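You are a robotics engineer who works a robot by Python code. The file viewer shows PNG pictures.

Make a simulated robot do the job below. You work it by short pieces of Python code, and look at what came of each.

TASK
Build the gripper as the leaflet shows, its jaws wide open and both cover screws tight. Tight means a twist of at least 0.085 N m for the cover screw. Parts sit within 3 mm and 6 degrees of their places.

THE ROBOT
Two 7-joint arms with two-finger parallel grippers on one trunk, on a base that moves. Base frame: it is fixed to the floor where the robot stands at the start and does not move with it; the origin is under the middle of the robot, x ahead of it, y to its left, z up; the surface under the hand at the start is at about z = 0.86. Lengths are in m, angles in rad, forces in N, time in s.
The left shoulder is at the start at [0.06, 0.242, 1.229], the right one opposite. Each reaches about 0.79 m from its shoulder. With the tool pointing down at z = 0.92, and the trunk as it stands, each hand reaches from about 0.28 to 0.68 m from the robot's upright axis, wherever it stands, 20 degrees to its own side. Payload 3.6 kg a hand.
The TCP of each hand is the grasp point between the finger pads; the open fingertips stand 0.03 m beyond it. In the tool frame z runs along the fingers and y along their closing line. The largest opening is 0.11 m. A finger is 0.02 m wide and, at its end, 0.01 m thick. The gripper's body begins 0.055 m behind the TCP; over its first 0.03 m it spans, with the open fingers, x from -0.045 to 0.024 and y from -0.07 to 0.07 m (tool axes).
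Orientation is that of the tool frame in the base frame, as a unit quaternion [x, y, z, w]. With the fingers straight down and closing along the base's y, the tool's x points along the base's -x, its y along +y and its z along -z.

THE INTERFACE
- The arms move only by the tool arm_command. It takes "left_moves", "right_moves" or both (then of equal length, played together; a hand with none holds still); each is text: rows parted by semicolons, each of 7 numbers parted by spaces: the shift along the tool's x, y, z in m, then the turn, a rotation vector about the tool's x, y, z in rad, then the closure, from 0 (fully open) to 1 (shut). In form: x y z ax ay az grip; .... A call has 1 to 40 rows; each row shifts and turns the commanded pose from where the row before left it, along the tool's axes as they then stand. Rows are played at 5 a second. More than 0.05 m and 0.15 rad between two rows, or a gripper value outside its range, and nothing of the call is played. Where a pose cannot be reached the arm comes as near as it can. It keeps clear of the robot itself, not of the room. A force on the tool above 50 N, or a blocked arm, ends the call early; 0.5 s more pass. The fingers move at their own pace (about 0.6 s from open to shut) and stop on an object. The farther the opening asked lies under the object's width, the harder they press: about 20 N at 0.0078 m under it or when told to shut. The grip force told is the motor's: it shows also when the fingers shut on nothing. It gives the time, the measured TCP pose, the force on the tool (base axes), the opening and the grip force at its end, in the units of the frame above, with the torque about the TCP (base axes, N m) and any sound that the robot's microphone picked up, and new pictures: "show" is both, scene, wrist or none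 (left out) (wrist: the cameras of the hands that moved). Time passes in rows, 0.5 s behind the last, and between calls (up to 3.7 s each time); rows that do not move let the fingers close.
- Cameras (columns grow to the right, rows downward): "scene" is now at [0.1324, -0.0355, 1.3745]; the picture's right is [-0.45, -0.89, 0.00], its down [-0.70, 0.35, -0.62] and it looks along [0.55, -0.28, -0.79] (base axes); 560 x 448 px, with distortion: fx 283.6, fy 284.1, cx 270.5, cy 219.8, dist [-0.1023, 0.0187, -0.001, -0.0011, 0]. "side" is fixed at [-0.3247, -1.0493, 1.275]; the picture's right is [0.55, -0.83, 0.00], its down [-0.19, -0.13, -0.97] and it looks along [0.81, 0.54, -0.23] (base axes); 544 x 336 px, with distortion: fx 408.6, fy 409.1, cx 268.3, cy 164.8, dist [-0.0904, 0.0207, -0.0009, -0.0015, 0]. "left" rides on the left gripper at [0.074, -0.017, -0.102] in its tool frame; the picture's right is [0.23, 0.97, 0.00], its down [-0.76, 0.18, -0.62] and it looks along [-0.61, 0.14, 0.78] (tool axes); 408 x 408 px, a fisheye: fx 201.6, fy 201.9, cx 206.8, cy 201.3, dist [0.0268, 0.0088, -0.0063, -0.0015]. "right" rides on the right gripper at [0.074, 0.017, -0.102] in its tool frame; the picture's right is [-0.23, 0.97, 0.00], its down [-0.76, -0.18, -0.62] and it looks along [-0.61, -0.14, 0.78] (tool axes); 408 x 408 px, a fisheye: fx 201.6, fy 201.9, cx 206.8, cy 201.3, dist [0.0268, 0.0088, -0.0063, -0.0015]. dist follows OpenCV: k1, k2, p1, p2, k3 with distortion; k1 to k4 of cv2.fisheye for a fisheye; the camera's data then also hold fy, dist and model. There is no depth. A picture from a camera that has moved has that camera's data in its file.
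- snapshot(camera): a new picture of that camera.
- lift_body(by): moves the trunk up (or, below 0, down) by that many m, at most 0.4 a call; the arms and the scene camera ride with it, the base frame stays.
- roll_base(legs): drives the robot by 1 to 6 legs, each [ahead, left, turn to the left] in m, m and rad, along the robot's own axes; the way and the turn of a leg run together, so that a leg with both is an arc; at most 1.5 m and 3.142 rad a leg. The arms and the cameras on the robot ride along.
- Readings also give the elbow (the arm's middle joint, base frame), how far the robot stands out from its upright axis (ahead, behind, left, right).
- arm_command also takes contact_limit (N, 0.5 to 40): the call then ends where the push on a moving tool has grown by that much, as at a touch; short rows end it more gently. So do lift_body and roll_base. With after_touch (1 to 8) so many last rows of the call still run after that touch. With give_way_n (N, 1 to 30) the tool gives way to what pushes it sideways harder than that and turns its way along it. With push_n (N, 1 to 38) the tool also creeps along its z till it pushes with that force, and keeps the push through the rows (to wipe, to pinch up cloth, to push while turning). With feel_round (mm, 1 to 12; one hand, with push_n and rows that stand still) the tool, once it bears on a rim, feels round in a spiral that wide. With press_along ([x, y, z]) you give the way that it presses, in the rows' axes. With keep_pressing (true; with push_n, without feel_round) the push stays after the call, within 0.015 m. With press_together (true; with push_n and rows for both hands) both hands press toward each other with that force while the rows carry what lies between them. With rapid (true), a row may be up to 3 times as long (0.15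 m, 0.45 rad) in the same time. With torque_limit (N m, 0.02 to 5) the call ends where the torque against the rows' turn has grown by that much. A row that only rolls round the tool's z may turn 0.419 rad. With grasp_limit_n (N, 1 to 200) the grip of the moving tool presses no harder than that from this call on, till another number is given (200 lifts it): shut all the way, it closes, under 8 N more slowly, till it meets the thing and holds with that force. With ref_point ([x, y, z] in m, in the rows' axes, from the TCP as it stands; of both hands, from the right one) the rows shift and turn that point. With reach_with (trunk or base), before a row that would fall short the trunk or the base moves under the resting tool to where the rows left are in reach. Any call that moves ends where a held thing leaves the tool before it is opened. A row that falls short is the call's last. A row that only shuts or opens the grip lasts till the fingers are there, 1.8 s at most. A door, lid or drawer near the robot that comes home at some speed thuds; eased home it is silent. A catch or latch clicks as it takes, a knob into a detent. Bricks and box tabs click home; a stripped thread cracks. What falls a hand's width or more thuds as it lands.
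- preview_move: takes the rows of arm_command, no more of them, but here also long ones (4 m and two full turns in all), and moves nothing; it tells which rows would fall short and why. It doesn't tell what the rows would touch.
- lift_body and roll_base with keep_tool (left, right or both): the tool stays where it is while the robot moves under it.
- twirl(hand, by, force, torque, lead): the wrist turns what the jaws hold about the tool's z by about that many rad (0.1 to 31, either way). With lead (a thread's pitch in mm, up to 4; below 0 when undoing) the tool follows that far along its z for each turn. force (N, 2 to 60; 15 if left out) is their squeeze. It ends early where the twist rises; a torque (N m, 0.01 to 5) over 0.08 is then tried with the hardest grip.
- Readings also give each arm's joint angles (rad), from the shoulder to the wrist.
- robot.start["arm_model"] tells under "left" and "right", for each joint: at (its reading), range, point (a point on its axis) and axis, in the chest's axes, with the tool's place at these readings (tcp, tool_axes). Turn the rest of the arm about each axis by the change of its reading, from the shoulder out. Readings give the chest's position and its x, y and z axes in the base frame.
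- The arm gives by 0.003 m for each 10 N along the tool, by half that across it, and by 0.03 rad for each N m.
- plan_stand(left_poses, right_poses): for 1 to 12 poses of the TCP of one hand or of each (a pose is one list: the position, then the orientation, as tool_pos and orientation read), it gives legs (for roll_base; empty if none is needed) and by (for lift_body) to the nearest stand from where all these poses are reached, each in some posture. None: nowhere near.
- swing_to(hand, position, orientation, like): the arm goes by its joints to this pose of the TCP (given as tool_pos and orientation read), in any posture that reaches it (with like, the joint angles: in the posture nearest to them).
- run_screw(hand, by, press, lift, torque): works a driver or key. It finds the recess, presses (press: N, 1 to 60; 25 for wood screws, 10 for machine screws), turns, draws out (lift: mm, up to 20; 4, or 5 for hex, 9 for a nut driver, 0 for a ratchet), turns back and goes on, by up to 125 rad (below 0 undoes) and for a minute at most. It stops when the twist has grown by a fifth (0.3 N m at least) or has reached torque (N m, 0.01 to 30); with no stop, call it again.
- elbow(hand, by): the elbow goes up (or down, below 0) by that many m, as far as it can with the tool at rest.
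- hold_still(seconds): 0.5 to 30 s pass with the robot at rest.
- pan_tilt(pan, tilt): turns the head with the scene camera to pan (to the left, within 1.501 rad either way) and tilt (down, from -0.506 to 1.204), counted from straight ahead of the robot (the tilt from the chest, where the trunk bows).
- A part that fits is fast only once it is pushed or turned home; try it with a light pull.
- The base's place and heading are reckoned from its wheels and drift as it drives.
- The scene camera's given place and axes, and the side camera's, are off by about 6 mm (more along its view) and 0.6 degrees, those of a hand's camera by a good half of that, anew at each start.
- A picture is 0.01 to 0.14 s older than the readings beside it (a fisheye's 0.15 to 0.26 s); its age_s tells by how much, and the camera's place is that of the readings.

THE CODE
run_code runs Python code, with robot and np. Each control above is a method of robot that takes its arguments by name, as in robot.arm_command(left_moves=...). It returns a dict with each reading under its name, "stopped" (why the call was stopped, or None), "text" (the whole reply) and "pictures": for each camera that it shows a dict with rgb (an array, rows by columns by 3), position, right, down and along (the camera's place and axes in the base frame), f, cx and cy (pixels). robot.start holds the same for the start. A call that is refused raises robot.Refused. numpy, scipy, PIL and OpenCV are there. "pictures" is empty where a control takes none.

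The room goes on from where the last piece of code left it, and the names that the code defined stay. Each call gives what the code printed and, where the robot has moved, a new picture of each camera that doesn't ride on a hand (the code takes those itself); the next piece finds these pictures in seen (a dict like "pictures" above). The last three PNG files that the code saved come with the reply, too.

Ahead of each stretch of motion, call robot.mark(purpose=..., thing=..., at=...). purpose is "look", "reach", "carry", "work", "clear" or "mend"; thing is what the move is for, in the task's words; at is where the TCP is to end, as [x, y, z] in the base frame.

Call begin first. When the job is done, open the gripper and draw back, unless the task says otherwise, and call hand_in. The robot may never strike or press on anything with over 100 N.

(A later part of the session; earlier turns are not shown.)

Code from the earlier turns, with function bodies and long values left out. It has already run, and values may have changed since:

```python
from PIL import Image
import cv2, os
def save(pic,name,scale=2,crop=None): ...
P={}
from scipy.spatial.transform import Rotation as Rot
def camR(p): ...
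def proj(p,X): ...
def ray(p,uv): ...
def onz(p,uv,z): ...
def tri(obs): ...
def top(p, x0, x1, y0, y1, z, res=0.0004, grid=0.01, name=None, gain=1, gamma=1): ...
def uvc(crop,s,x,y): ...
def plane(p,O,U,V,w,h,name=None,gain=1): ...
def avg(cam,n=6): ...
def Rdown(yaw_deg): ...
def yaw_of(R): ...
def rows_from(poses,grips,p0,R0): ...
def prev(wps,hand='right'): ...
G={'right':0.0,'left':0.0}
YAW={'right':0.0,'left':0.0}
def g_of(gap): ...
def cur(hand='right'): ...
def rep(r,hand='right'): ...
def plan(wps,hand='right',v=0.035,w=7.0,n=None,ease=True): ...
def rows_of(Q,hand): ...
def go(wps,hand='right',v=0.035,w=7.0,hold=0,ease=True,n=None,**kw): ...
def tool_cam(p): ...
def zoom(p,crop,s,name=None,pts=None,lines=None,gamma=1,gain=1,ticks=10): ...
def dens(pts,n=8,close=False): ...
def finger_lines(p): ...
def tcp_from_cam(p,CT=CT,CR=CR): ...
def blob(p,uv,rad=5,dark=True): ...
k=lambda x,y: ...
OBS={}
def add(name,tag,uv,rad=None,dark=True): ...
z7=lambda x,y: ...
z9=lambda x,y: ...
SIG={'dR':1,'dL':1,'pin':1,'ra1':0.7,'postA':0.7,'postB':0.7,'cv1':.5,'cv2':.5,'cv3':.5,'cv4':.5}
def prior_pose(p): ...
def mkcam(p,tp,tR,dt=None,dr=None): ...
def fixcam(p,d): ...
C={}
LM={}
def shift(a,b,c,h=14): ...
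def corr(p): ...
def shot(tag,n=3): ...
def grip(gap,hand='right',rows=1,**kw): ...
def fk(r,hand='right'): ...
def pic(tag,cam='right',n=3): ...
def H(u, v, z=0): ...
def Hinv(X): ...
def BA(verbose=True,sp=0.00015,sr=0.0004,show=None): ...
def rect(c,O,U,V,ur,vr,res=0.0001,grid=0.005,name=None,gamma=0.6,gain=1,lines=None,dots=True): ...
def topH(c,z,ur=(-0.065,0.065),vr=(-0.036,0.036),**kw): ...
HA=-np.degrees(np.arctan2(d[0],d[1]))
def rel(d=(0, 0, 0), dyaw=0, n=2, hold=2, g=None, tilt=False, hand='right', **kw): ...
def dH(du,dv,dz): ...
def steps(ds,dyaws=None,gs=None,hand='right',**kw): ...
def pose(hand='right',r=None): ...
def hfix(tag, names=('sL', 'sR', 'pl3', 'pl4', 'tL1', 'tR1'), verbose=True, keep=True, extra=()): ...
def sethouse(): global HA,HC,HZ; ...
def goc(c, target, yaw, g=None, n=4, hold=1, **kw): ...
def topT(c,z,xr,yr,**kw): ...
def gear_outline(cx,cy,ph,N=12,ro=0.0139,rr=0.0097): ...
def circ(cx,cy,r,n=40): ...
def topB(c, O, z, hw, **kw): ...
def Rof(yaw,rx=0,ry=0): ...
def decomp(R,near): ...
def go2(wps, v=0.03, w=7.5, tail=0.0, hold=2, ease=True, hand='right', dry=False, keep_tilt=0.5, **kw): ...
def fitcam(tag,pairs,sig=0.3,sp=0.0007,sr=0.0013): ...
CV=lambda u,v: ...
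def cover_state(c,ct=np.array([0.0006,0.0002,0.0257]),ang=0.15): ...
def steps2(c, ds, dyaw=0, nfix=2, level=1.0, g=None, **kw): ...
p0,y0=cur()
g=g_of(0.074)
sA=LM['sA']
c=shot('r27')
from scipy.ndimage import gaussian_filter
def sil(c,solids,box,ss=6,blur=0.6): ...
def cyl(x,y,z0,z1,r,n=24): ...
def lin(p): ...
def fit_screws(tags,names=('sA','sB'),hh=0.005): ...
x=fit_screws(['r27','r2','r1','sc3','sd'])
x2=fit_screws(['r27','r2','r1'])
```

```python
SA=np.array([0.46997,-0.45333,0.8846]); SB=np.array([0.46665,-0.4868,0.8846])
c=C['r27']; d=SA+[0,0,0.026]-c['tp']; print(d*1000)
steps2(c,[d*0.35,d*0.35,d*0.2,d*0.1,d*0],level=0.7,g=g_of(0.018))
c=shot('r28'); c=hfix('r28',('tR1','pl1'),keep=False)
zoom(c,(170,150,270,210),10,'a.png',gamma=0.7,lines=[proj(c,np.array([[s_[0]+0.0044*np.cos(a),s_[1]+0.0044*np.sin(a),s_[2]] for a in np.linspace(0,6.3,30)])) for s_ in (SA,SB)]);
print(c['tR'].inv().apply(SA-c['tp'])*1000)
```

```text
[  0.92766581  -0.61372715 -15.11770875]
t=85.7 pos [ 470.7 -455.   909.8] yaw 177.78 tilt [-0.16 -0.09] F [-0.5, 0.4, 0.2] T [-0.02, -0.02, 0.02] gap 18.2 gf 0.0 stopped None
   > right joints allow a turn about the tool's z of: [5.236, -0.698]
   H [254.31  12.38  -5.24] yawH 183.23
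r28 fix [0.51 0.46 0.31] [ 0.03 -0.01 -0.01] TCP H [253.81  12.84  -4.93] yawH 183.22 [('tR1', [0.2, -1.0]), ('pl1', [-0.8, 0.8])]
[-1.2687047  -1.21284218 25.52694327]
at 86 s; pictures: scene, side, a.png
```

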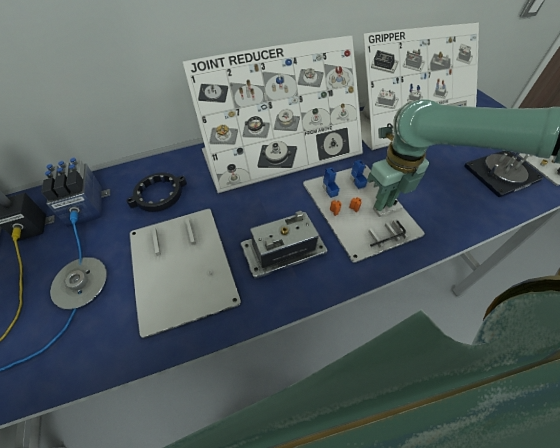

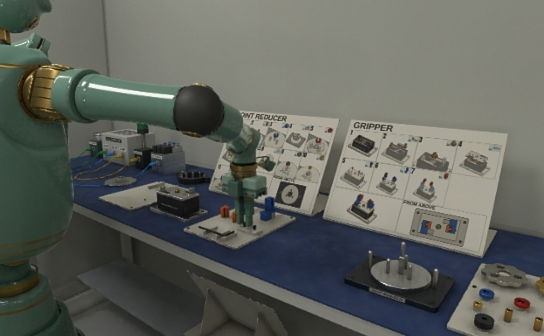

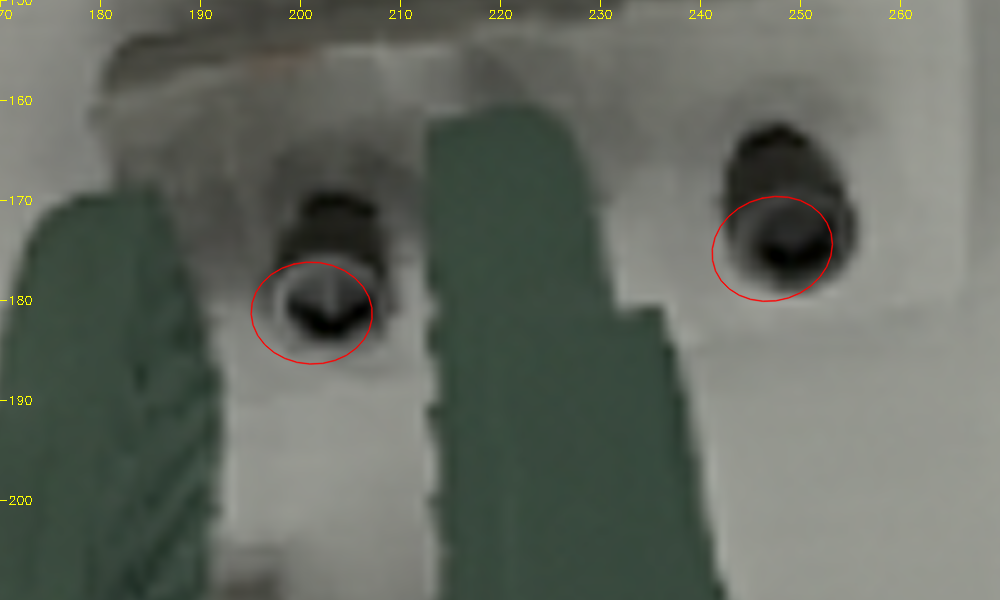

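```python
grip(0,rows=2)
c=shot('r29'); 
tg=H(0.028,0,0.056)
robot.mark(purpose='carry',thing='cover screw',at=list(H(0.028,0,0.042)))
steps([(0,0,0.002),(0,0,0.004),(0,0,0.006),(0,0,0.009)],contact_limit=8)
c=shot('r30')
ims=[zoom(C[t],(175,145,235,205),10,gamma=0.6) for t in ['r29','r30']]; Image.fromarray(np.hstack(ims)).save('a.png')
zoom(avg('side',4),(225,195,265,235),20,'b.png',gamma=0.7);
```

```text
t=86.5 pos [ 471.  -455.2  909.5] yaw 177.72 tilt [-0.28 -0.1 ] F [-0.7, -1.0, 1.8] T [-0.02, 0.0, -0.02] gap 8.3 gf 19.6 stopped None
   > right joints allow a turn about the tool's z of: [5.236, -0.698]
t=87.9 pos [ 472.2 -452.1  931.6] yaw 177.81 tilt [-0.13 -0.08] F [0.5, 0.1, -0.4] T [0.0, 0.01, 0.05] gap 8.3 gf 20.2 stopped None
   > right joints allow a turn about the tool's z of: [5.236, -0.698]
   moved [ 1.23  3.08 22.04] asked [ 0.  0. 21.] H [251.31  13.6   16.51] yawH 183.25
at 88 s; pictures: scene, side, a.png, b.png
```

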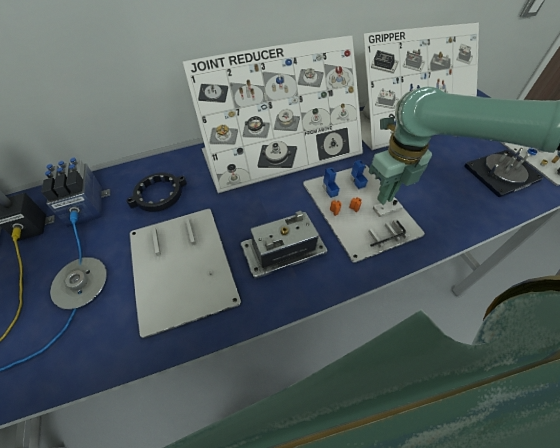

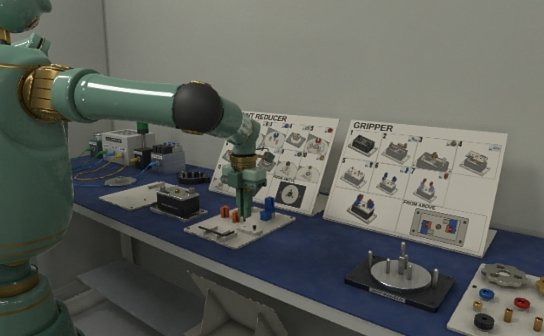

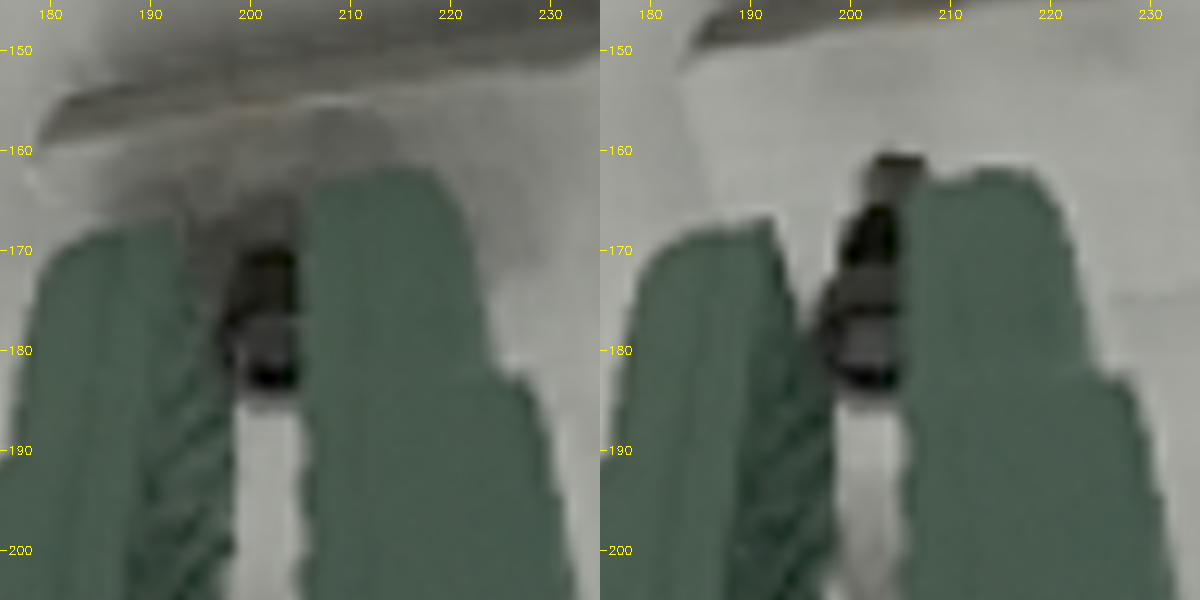

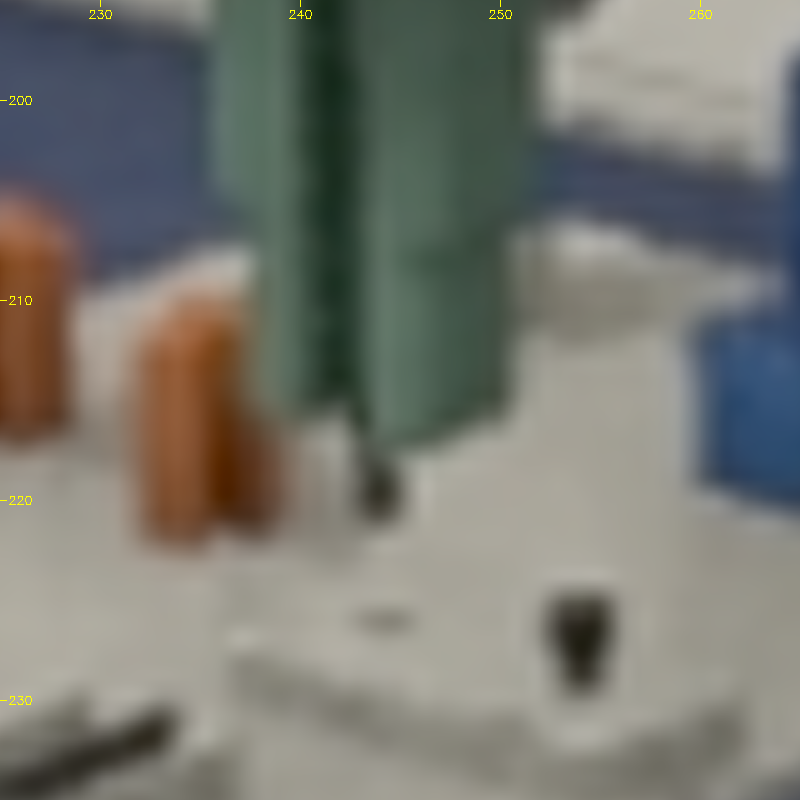

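```python
def tcirc(c,x,y,z,r): return proj(c,c['tp']+c['tR'].apply([[x+r*np.cos(a),y+r*np.sin(a),z] for a in np.linspace(0,2*np.pi,30)]))
c=C['r30']
sx=-0.0008
zoom(c,(185,150,220,195),20,'a.png',gamma=0.6,lines=[tcirc(c,sx,0,0.0255,0.0045),tcirc(c,sx,0,0.0305,0.0045),tcirc(c,sx,0,0.0425,0.0025)],ticks=5);
tg=H(0.028,0.0008,0.0545)
go2([(0.473,-0.43,0.965,180),(0.478,-0.30,0.99,183),(tg[0],tg[1]-0.008,0.988,183.5),(*tg,183.5)],v=0.03,tail=0.008,hold=2)
c=shot('r31'); save(c,'b.png',3)
```

```text
t=91.4 pos [ 478.9 -230.   969.4] yaw 183.42 tilt [0.24 0.19] F [0.2, -0.3, -0.5] T [-0.05, 0.01, 0.0] gap 8.3 gf 19.9 stopped None
   > right joints allow a turn about the tool's z of: [4.712, -1.571]
at 91 s; pictures: scene, side, a.png, b.png
```

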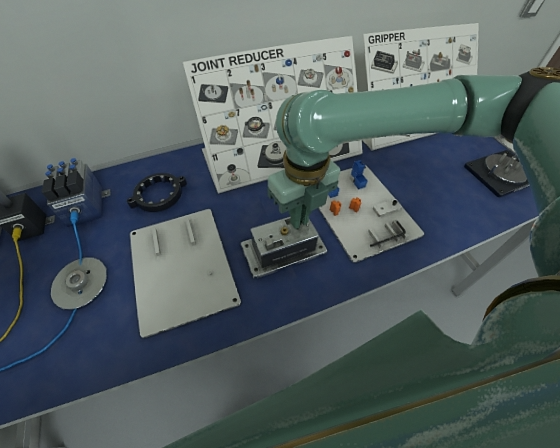

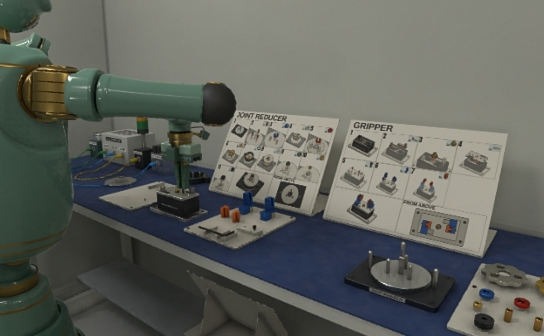

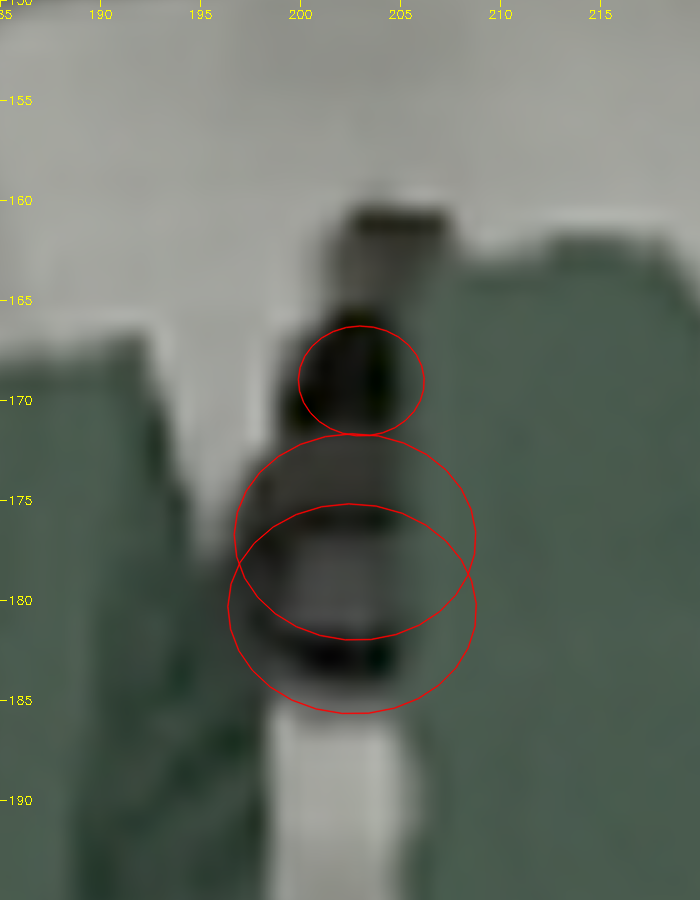

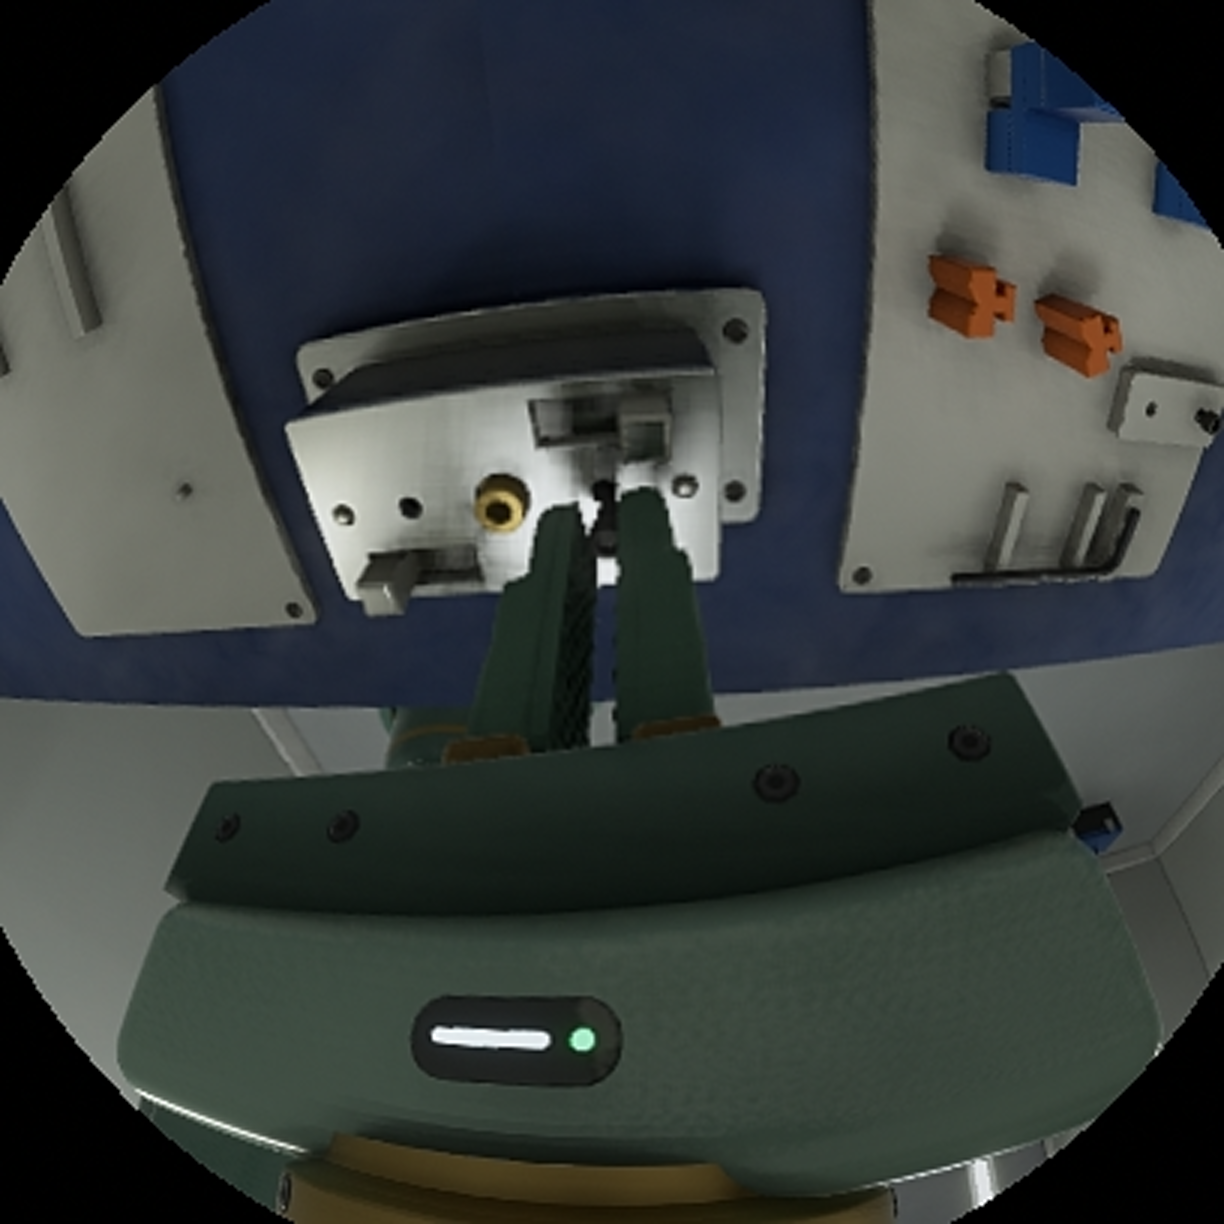

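```python
for a in [('pl1','r31',k(734,491),5),('pl2','r31',k(735,330),5.8),('pl4','r31',k(323,377),5),('tL1','r31',k(293,610),4),('tR1','r31',k(862,574),4.3)]:
    print(a[:2],np.round(np.array(a[2]),1),np.round(add(*a),2))
s=BA(False,sp=0.0006,sr=0.001); sethouse()
c=C['r31']; print(np.round(Hinv(c['tp'])*1000,2),round(yaw_of(c['tR'])-HA,2),np.degrees(c['tR'].apply([0,0,1])[:2]))
print('tip',np.round(Hinv(c['tp']+c['tR'].apply([sx,0,0.044]))*1000,2))
topH(c,0.006,name='a.png',gamma=0.7,lines=[circ(u,0,0.0033) for u in (-0.0497,-0.0279,0.0279,0.0497)]+[[(0.0115,0.01395),(0.0464,0.01395),(0.0464,0.0271),(0.0115,0.0271),(0.0115,0.01395)]]);
topH(c,0.0215,name='b.png',gamma=0.7);
```

```text
('pl1', 'r31') [244.3 163.3] [244.47 163.35]
('pl2', 'r31') [244.7 109.7] [244.5  109.82]
('pl4', 'r31') [107.3 125.3] [108.29 126.81]
('tL1', 'r31') [ 97.3 203. ] [ 97.49 202.94]
('tR1', 'r31') [287. 191.] [286.92 191.53]
cost 44.6 n 248 dt [0.85 4.34 3.62] +- [0.32 0.28 0.9 ] dr [0.17 0.27 0.11] fw [ 0.82  0.88 -0.21  0.1  -0.18]
housing [ 0.48256075 -0.20066991] 0.9150340036811656 -5.438585840437526 0.05581822166115115
[29.5  -0.97 54.99] -171.15 [0.23384073 0.18165936]
tip [29.47 -1.59 10.98]
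at 91 s; pictures: a.png, b.png
```

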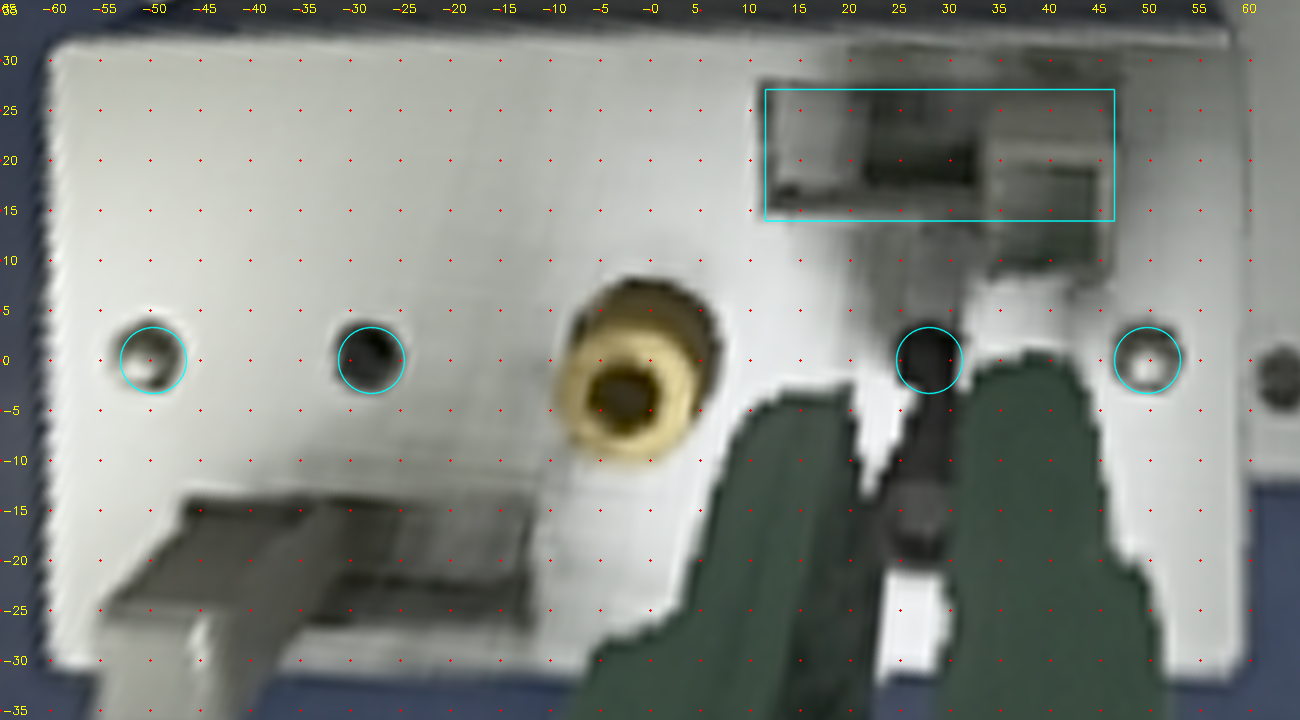

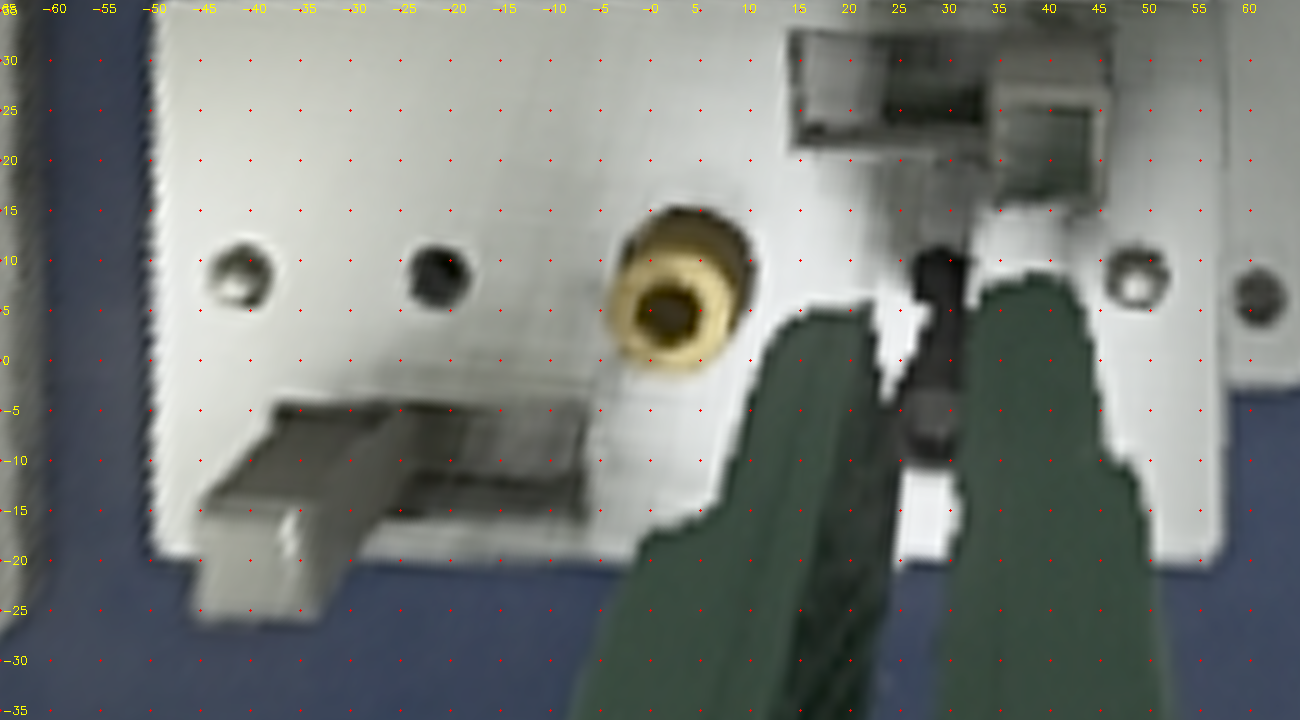

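```python
OBS['pl4'].pop('r31')
r=steps2(C['r31'],[dH(-0.85,0.95,-0.6)]*2+[dH(0,0,-1.0)]*17,dyaw=-1.0,level=0.7,contact_limit=3)
```

```text
t=94.9 pos [ 481.1 -229.2  956.5] yaw 182.55 tilt [-0.03 -0.1 ] F [-0.5, -1.3, 0.8] T [0.01, 0.0, 0.03] gap 8.3 gf 19.9 stopped stopped in row 15 (right hand): the force on the tool changed by as much as was asked; the commanded pose now lies on the row's line, as far along as the tool got
   > right joints allow a turn about the tool's z of: [4.712, -1.571]
   > stopped in row 15 (right hand): the force on the tool changed by as much as was asked; the commanded pose now lies on the row's line, as far along as the tool got
   H [28.59  1.21 41.44] yawH -172.02
at 95 s; pictures: scene, side
```

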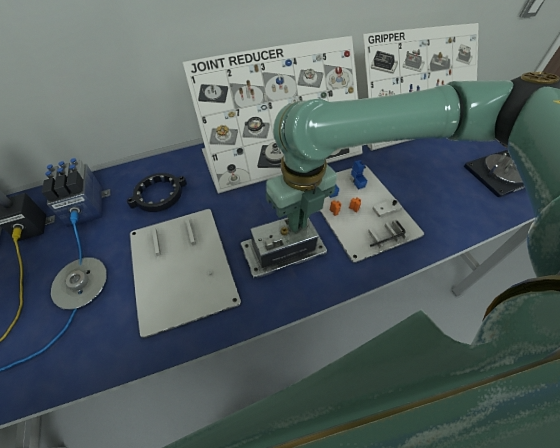

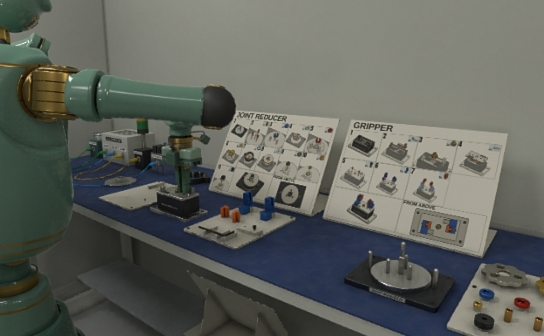

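```python
LM['cL']=H(-0.0279,0,0.006); OBS['cL']={}
c=shot('r32'); c=hfix('r32',('pl1','pl2','tL1','tR1'),keep=False)
print('tip',np.round(Hinv(c['tp']+c['tR'].apply([sx,0,0.044]))*1000,2))
topH(c,0.006,name='a.png',gamma=0.7,lines=[circ(u,0,0.0033) for u in (-0.0497,-0.0279,0.0279,0.0497)]);
zoom(avg('side',4),(160,170,210,210),20,'b.png',gamma=0.7);
```

```text
r32 fix [-0.15  0.53  0.18] [0.02 0.01 0.01] TCP H [28.07  1.01 41.62] yawH -172.00 [('pl1', [-0.1, -0.1]), ('pl2', [-0.1, -0.1]), ('tL1', [0.0, 0.2]), ('tR1', [0.0, 0.1])]
tip [28.25  0.19 -2.38]
at 95 s; pictures: a.png, b.png
```

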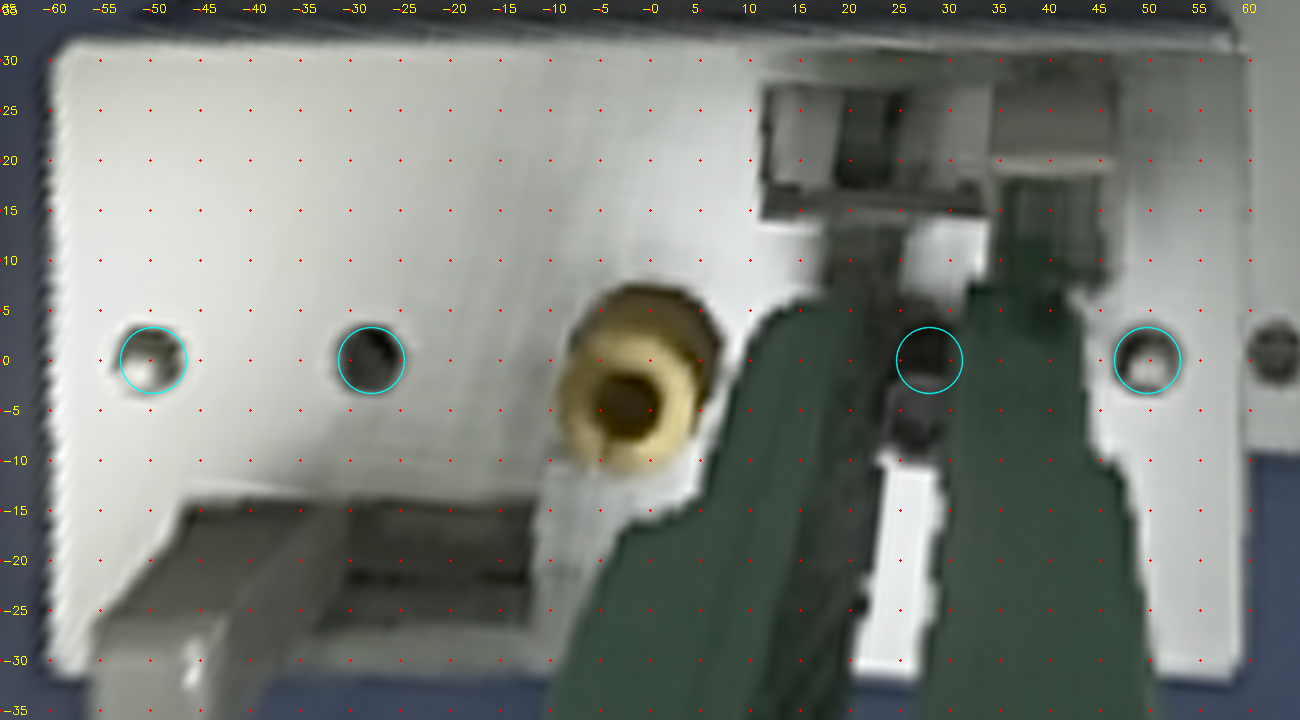

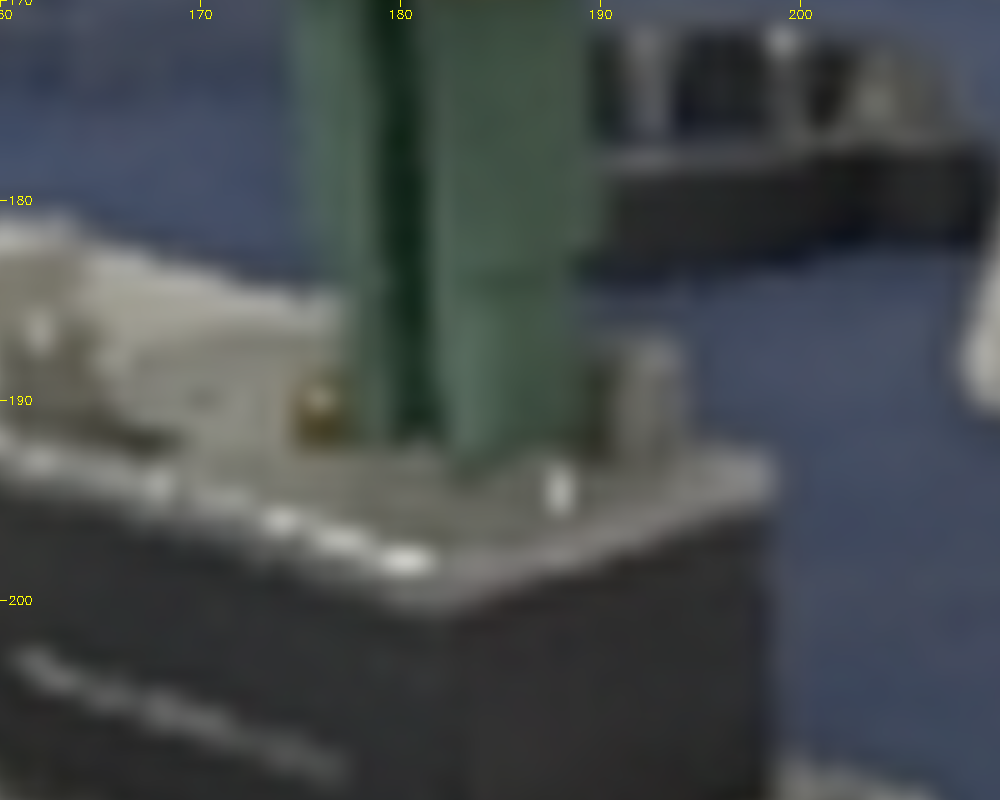

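```python
c=C['r32']; robot.mark(purpose='work',thing='cover screw',at=list(H(0.028,0,0.037)))
def about(c,axis_pt,angs,dzs,g):
    p0,R0=c['tp'],c['tR']; ps=[]
    for a,dz in zip(angs,dzs):
        Rz=Rot.from_euler('z',a,degrees=True); ps.append((axis_pt+Rz.apply(p0-axis_pt)+[0,0,dz],Rz*R0))
    return ps
ax=c['tp']+c['tR'].apply([sx,0,0])
ps=about(c,ax,[0]+list(-8*np.arange(1,10))+[-72,-72],[-0.0007]+list(-0.0007-0.00004*np.arange(1,10))+[-0.00106]*2,1)
r=robot.arm_command(right_moves=rows_from(ps,[1]*len(ps),c['tp'],c['tR']),torque_limit=0.15); YAW['right']=110.5; rep(r)
c=shot('r33'); save(c,'a.png',3)
```

```text
t=97.3 pos [ 479.7 -229.1  956.4] yaw 110.34 tilt [-0.26  0.18] F [2.2, -2.0, 1.2] T [-0.06, -0.06, -0.01] gap 8.3 gf 19.7 stopped None
   > right joints allow a turn about the tool's z of: [3.316, -2.793]
at 97 s; pictures: scene, side, a.png
```

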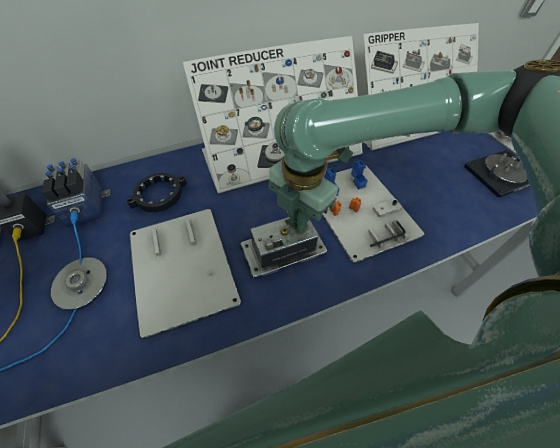

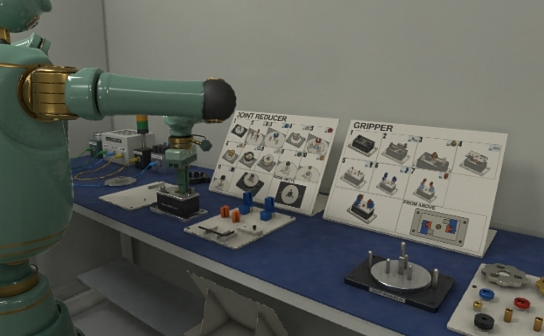

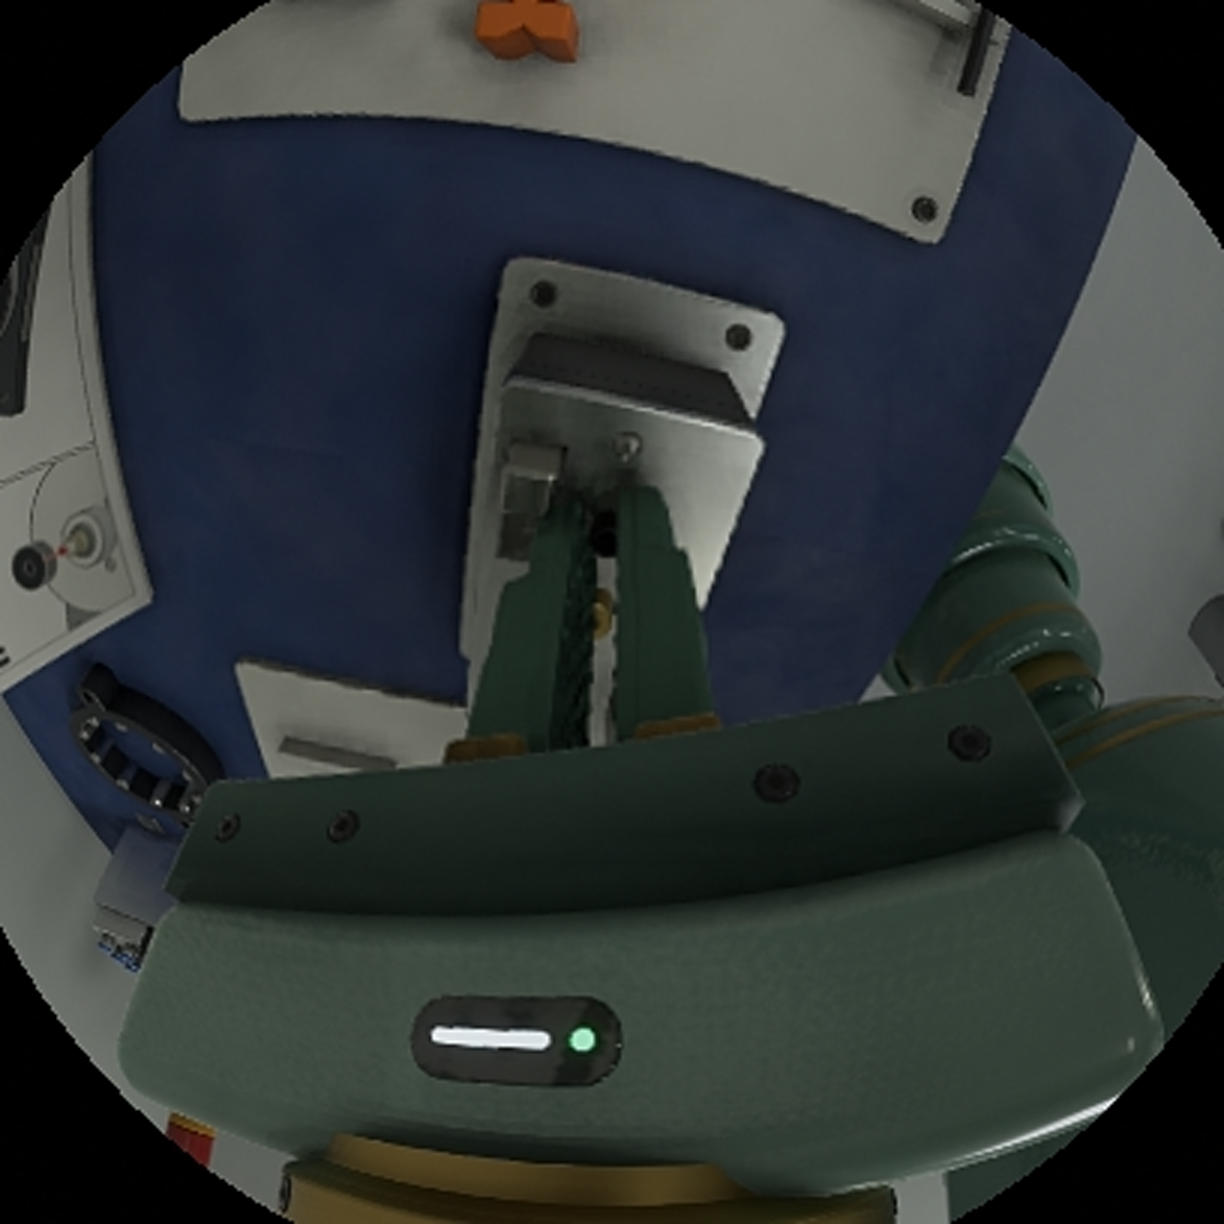

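```python
c=hfix('r33',('pl1','pl2','tR1'),keep=True)
print('screw',np.round(Hinv(c['tp']+c['tR'].apply([sx,0,0.03]))*1000,2))
SR=H(0.028,0.0001,0)
d=np.array([*(SR[:2]-c['tp'][:2]),0.0007]); d[:2]+=np.array([0.0003,-0.0003]); dl=c['tR'].inv().apply(d); print(d*1000)
GO=g_of(0.013); RR=0.4188
txt='0 0 0 0 0 0 %.4f; %.5f %.5f %.5f 0 0 0 %.4f; '%(GO,*dl,GO)+'; '.join(['0 0 0 0 0 %.4f %.4f'%(-RR,GO)]*3)+'; 0 0 0 0 0 0 %.4f; 0 0 0 0 0 0 %.4f'%(GO,GO)
r=robot.arm_command(right_moves=txt); G['right']=GO; YAW['right']=182.5; rep(r)
c=shot('r34'); c=hfix('r34',('pl1','pl2','tL1','tR1'),keep=False)
def hcirc(c,u,v,z,r): return proj(c,np.array([H(u+r*np.cos(a),v+r*np.sin(a),z) for a in np.linspace(0,2*np.pi,30)]))
zoom(c,(180,150,230,200),18,'a.png',gamma=0.6,lines=[hcirc(c,0.028,0,0.0161,0.0045)],ticks=5);
```

```text
r33 fix [ 1.07 -0.53 -0.06] [-0.01 -0.02  0.04] TCP H [28.98  0.95 41.27] yawH 115.81 [('pl1', [0.1, -0.1]), ('pl2', [-0.1, 0.3]), ('tR1', [-0.1, -0.5])]
screw [28.18  0.46 11.27]
[-0.45145935  0.7532818   0.7       ]
t=99.1 pos [ 479.6 -227.9  955.7] yaw 182.77 tilt [-0.36 -0.06] F [0.2, -0.1, 0.0] T [-0.02, 0.01, -0.03] gap 12.4 gf 0.1 stopped None
   > right joints allow a turn about the tool's z of: [4.712, -1.571]
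r34 fix [ 0.5  -0.19  0.36] [-0.02 -0.01 -0.1 ] TCP H [27.53  0.19 41.05] yawH -171.89 [('pl1', [0.1, -0.1]), ('pl2', [0.6, -0.0]), ('tL1', [-0.7, -0.5]), ('tR1', [-0.3, 0.5])]
at 99 s; pictures: scene, side, a.png
```

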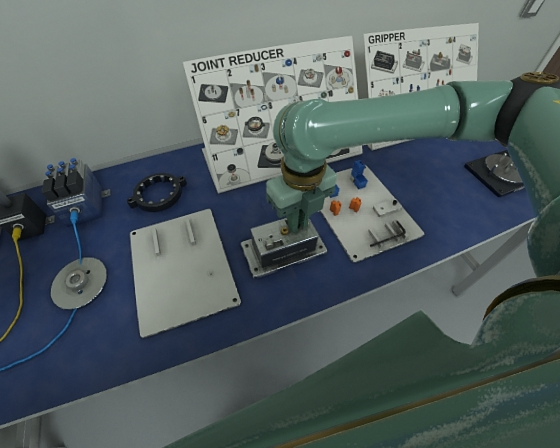

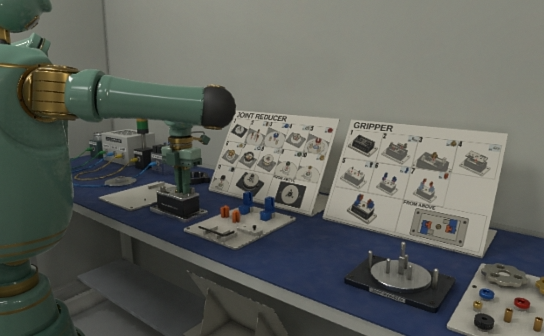

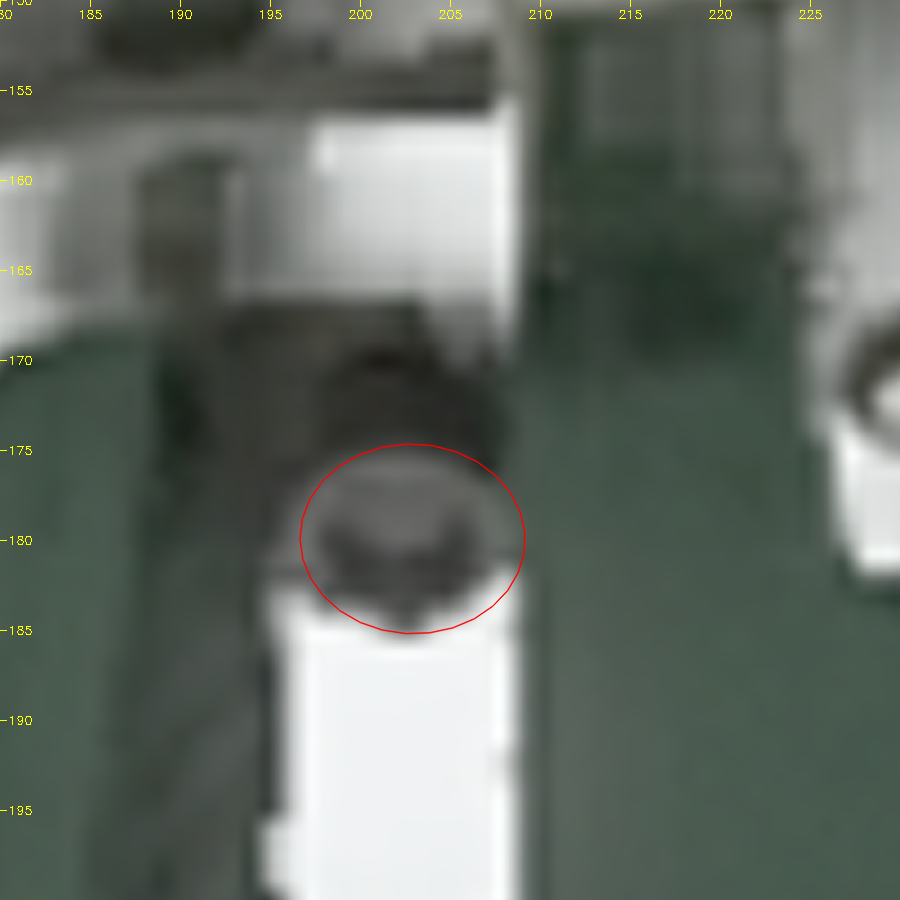

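```python
def strokes(n,push=0.0,adv=0.0,tl=0.12,pre=None,settle=2):
    rows=[]; R_=lambda dz,a,g:'0 0 %.5f 0 0 %.4f %.4f'%(dz,a,g)
    if pre is not None: rows.append('%.5f %.5f %.5f 0 0 0 %.4f'%(*pre,GO))
    for i in range(n):
        rows.append(R_(0,0,1))
        if push: rows.append(R_(push,0,1))
        rows+=[R_(0,RR,1)]*3; rows.append(R_(0,0,GO))
        if push: rows.append(R_(adv-push,0,GO))
        rows+=[R_(0,-RR,GO)]*3
    rows+=[R_(0,0,GO)]*min(settle,40-len(rows))
    r=robot.arm_command(right_moves='; '.join(rows),torque_limit=tl); G['right']=GO; return rep(r)
def look_head(tag,u,z,names=('pl1','pl2','tL1','tR1'),name='a.png'):
    c=shot(tag); c=hfix(tag,names,keep=False)
    zoom(c,(180,150,230,200),18,name,gamma=0.6,lines=[hcirc(c,u,0,z,0.0045),(hcirc(c,u,0,0.011,0.0045),(0,255,0))],ticks=5); return c
r=strokes(3,push=0.0007,adv=0.00015)
c=look_head('r35',0.028,0.0161)
```

```text
t=108.1 pos [ 480.6 -229.2  956.9] yaw 182.73 tilt [-0.42  0.09] F [-0.2, -0.6, -0.2] T [0.02, -0.02, 0.02] gap 12.9 gf 0.1 stopped None
   > right joints allow a turn about the tool's z of: [4.712, -1.571]
r35 fix [ 0.03  0.73 -0.05] [-0.   -0.01 -0.09] TCP H [27.85  0.67 41.79] yawH -171.93 [('pl1', [-0.1, -0.1]), ('pl2', [0.3, 0.2]), ('tL1', [-0.4, -0.6]), ('tR1', [-0.4, 0.3])]
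at 108 s; pictures: scene, side, a.png
```

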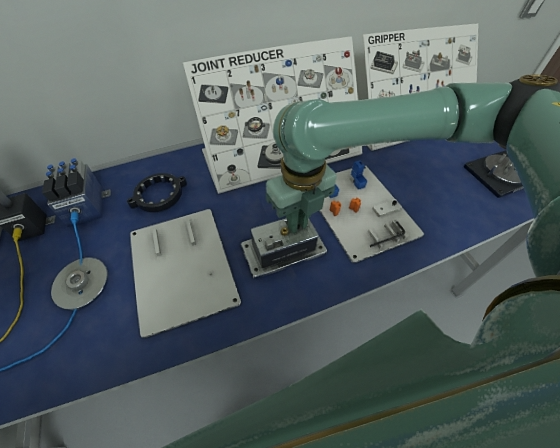

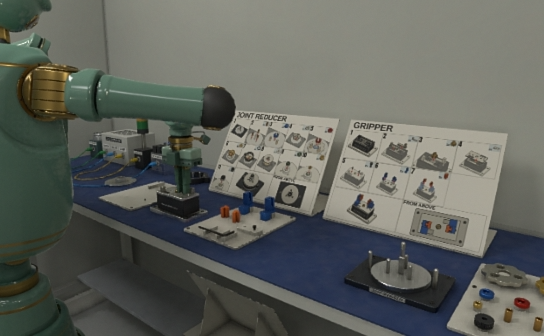

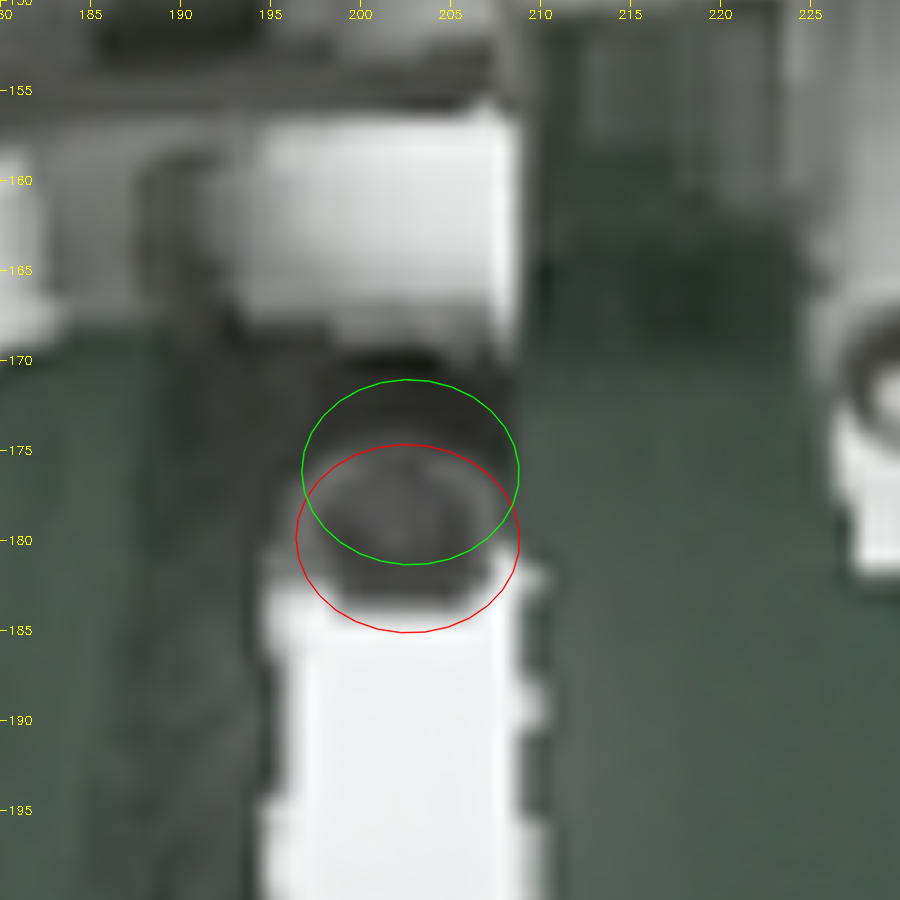

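```python
def head_z(c,u):
    # far edge of the head along the middle columns
    g=c['rgb'].astype(float).mean(2); uv=proj(c,H(u,0,0.014)); x=int(round(uv[0])); col=g[174:192,x-1:x+2].mean(1)
    lo=col[:10].min(); hi=np.median(col[-5:]); th=(lo+hi)/2; i=np.where(col<th)[0].max(); y=174+i+(th-col[i])/(col[i+1]-col[i])
    zs=np.linspace(0.006,0.02,57); ys=[hcirc(c,u,0,z,0.0045)[:,1].max() for z in zs]; return float(np.interp(y,ys,zs))
print([round(head_z(C[t],0.028)*1000,2) for t in ['r32','r34','r35']])
r=strokes(4,pre=(0,0,0.0012))
c=look_head('r36',0.028,0.0161); print(head_z(c,0.028)*1000)
```

```text
[15.18, 16.02, 14.75]
t=117.8 pos [ 479.1 -227.5  955.2] yaw 182.55 tilt [-0.41 -0.01] F [-0.4, -0.1, 0.2] T [-0.02, 0.03, 0.0] gap 13.0 gf 0.0 stopped None
   > right joints allow a turn about the tool's z of: [4.712, -1.571]
r36 fix [ 0.18 -0.13  0.56] [-0.02 -0.   -0.4 ] TCP H [27.12 -0.69 40.69] yawH -172.41 [('pl1', [0.1, 0.1]), ('pl2', [1.2, -0.0]), ('tL1', [-1.6, -1.9]), ('tR1', [-0.6, 0.9])]
15.45223642493035
at 118 s; pictures: scene, side, a.png
```

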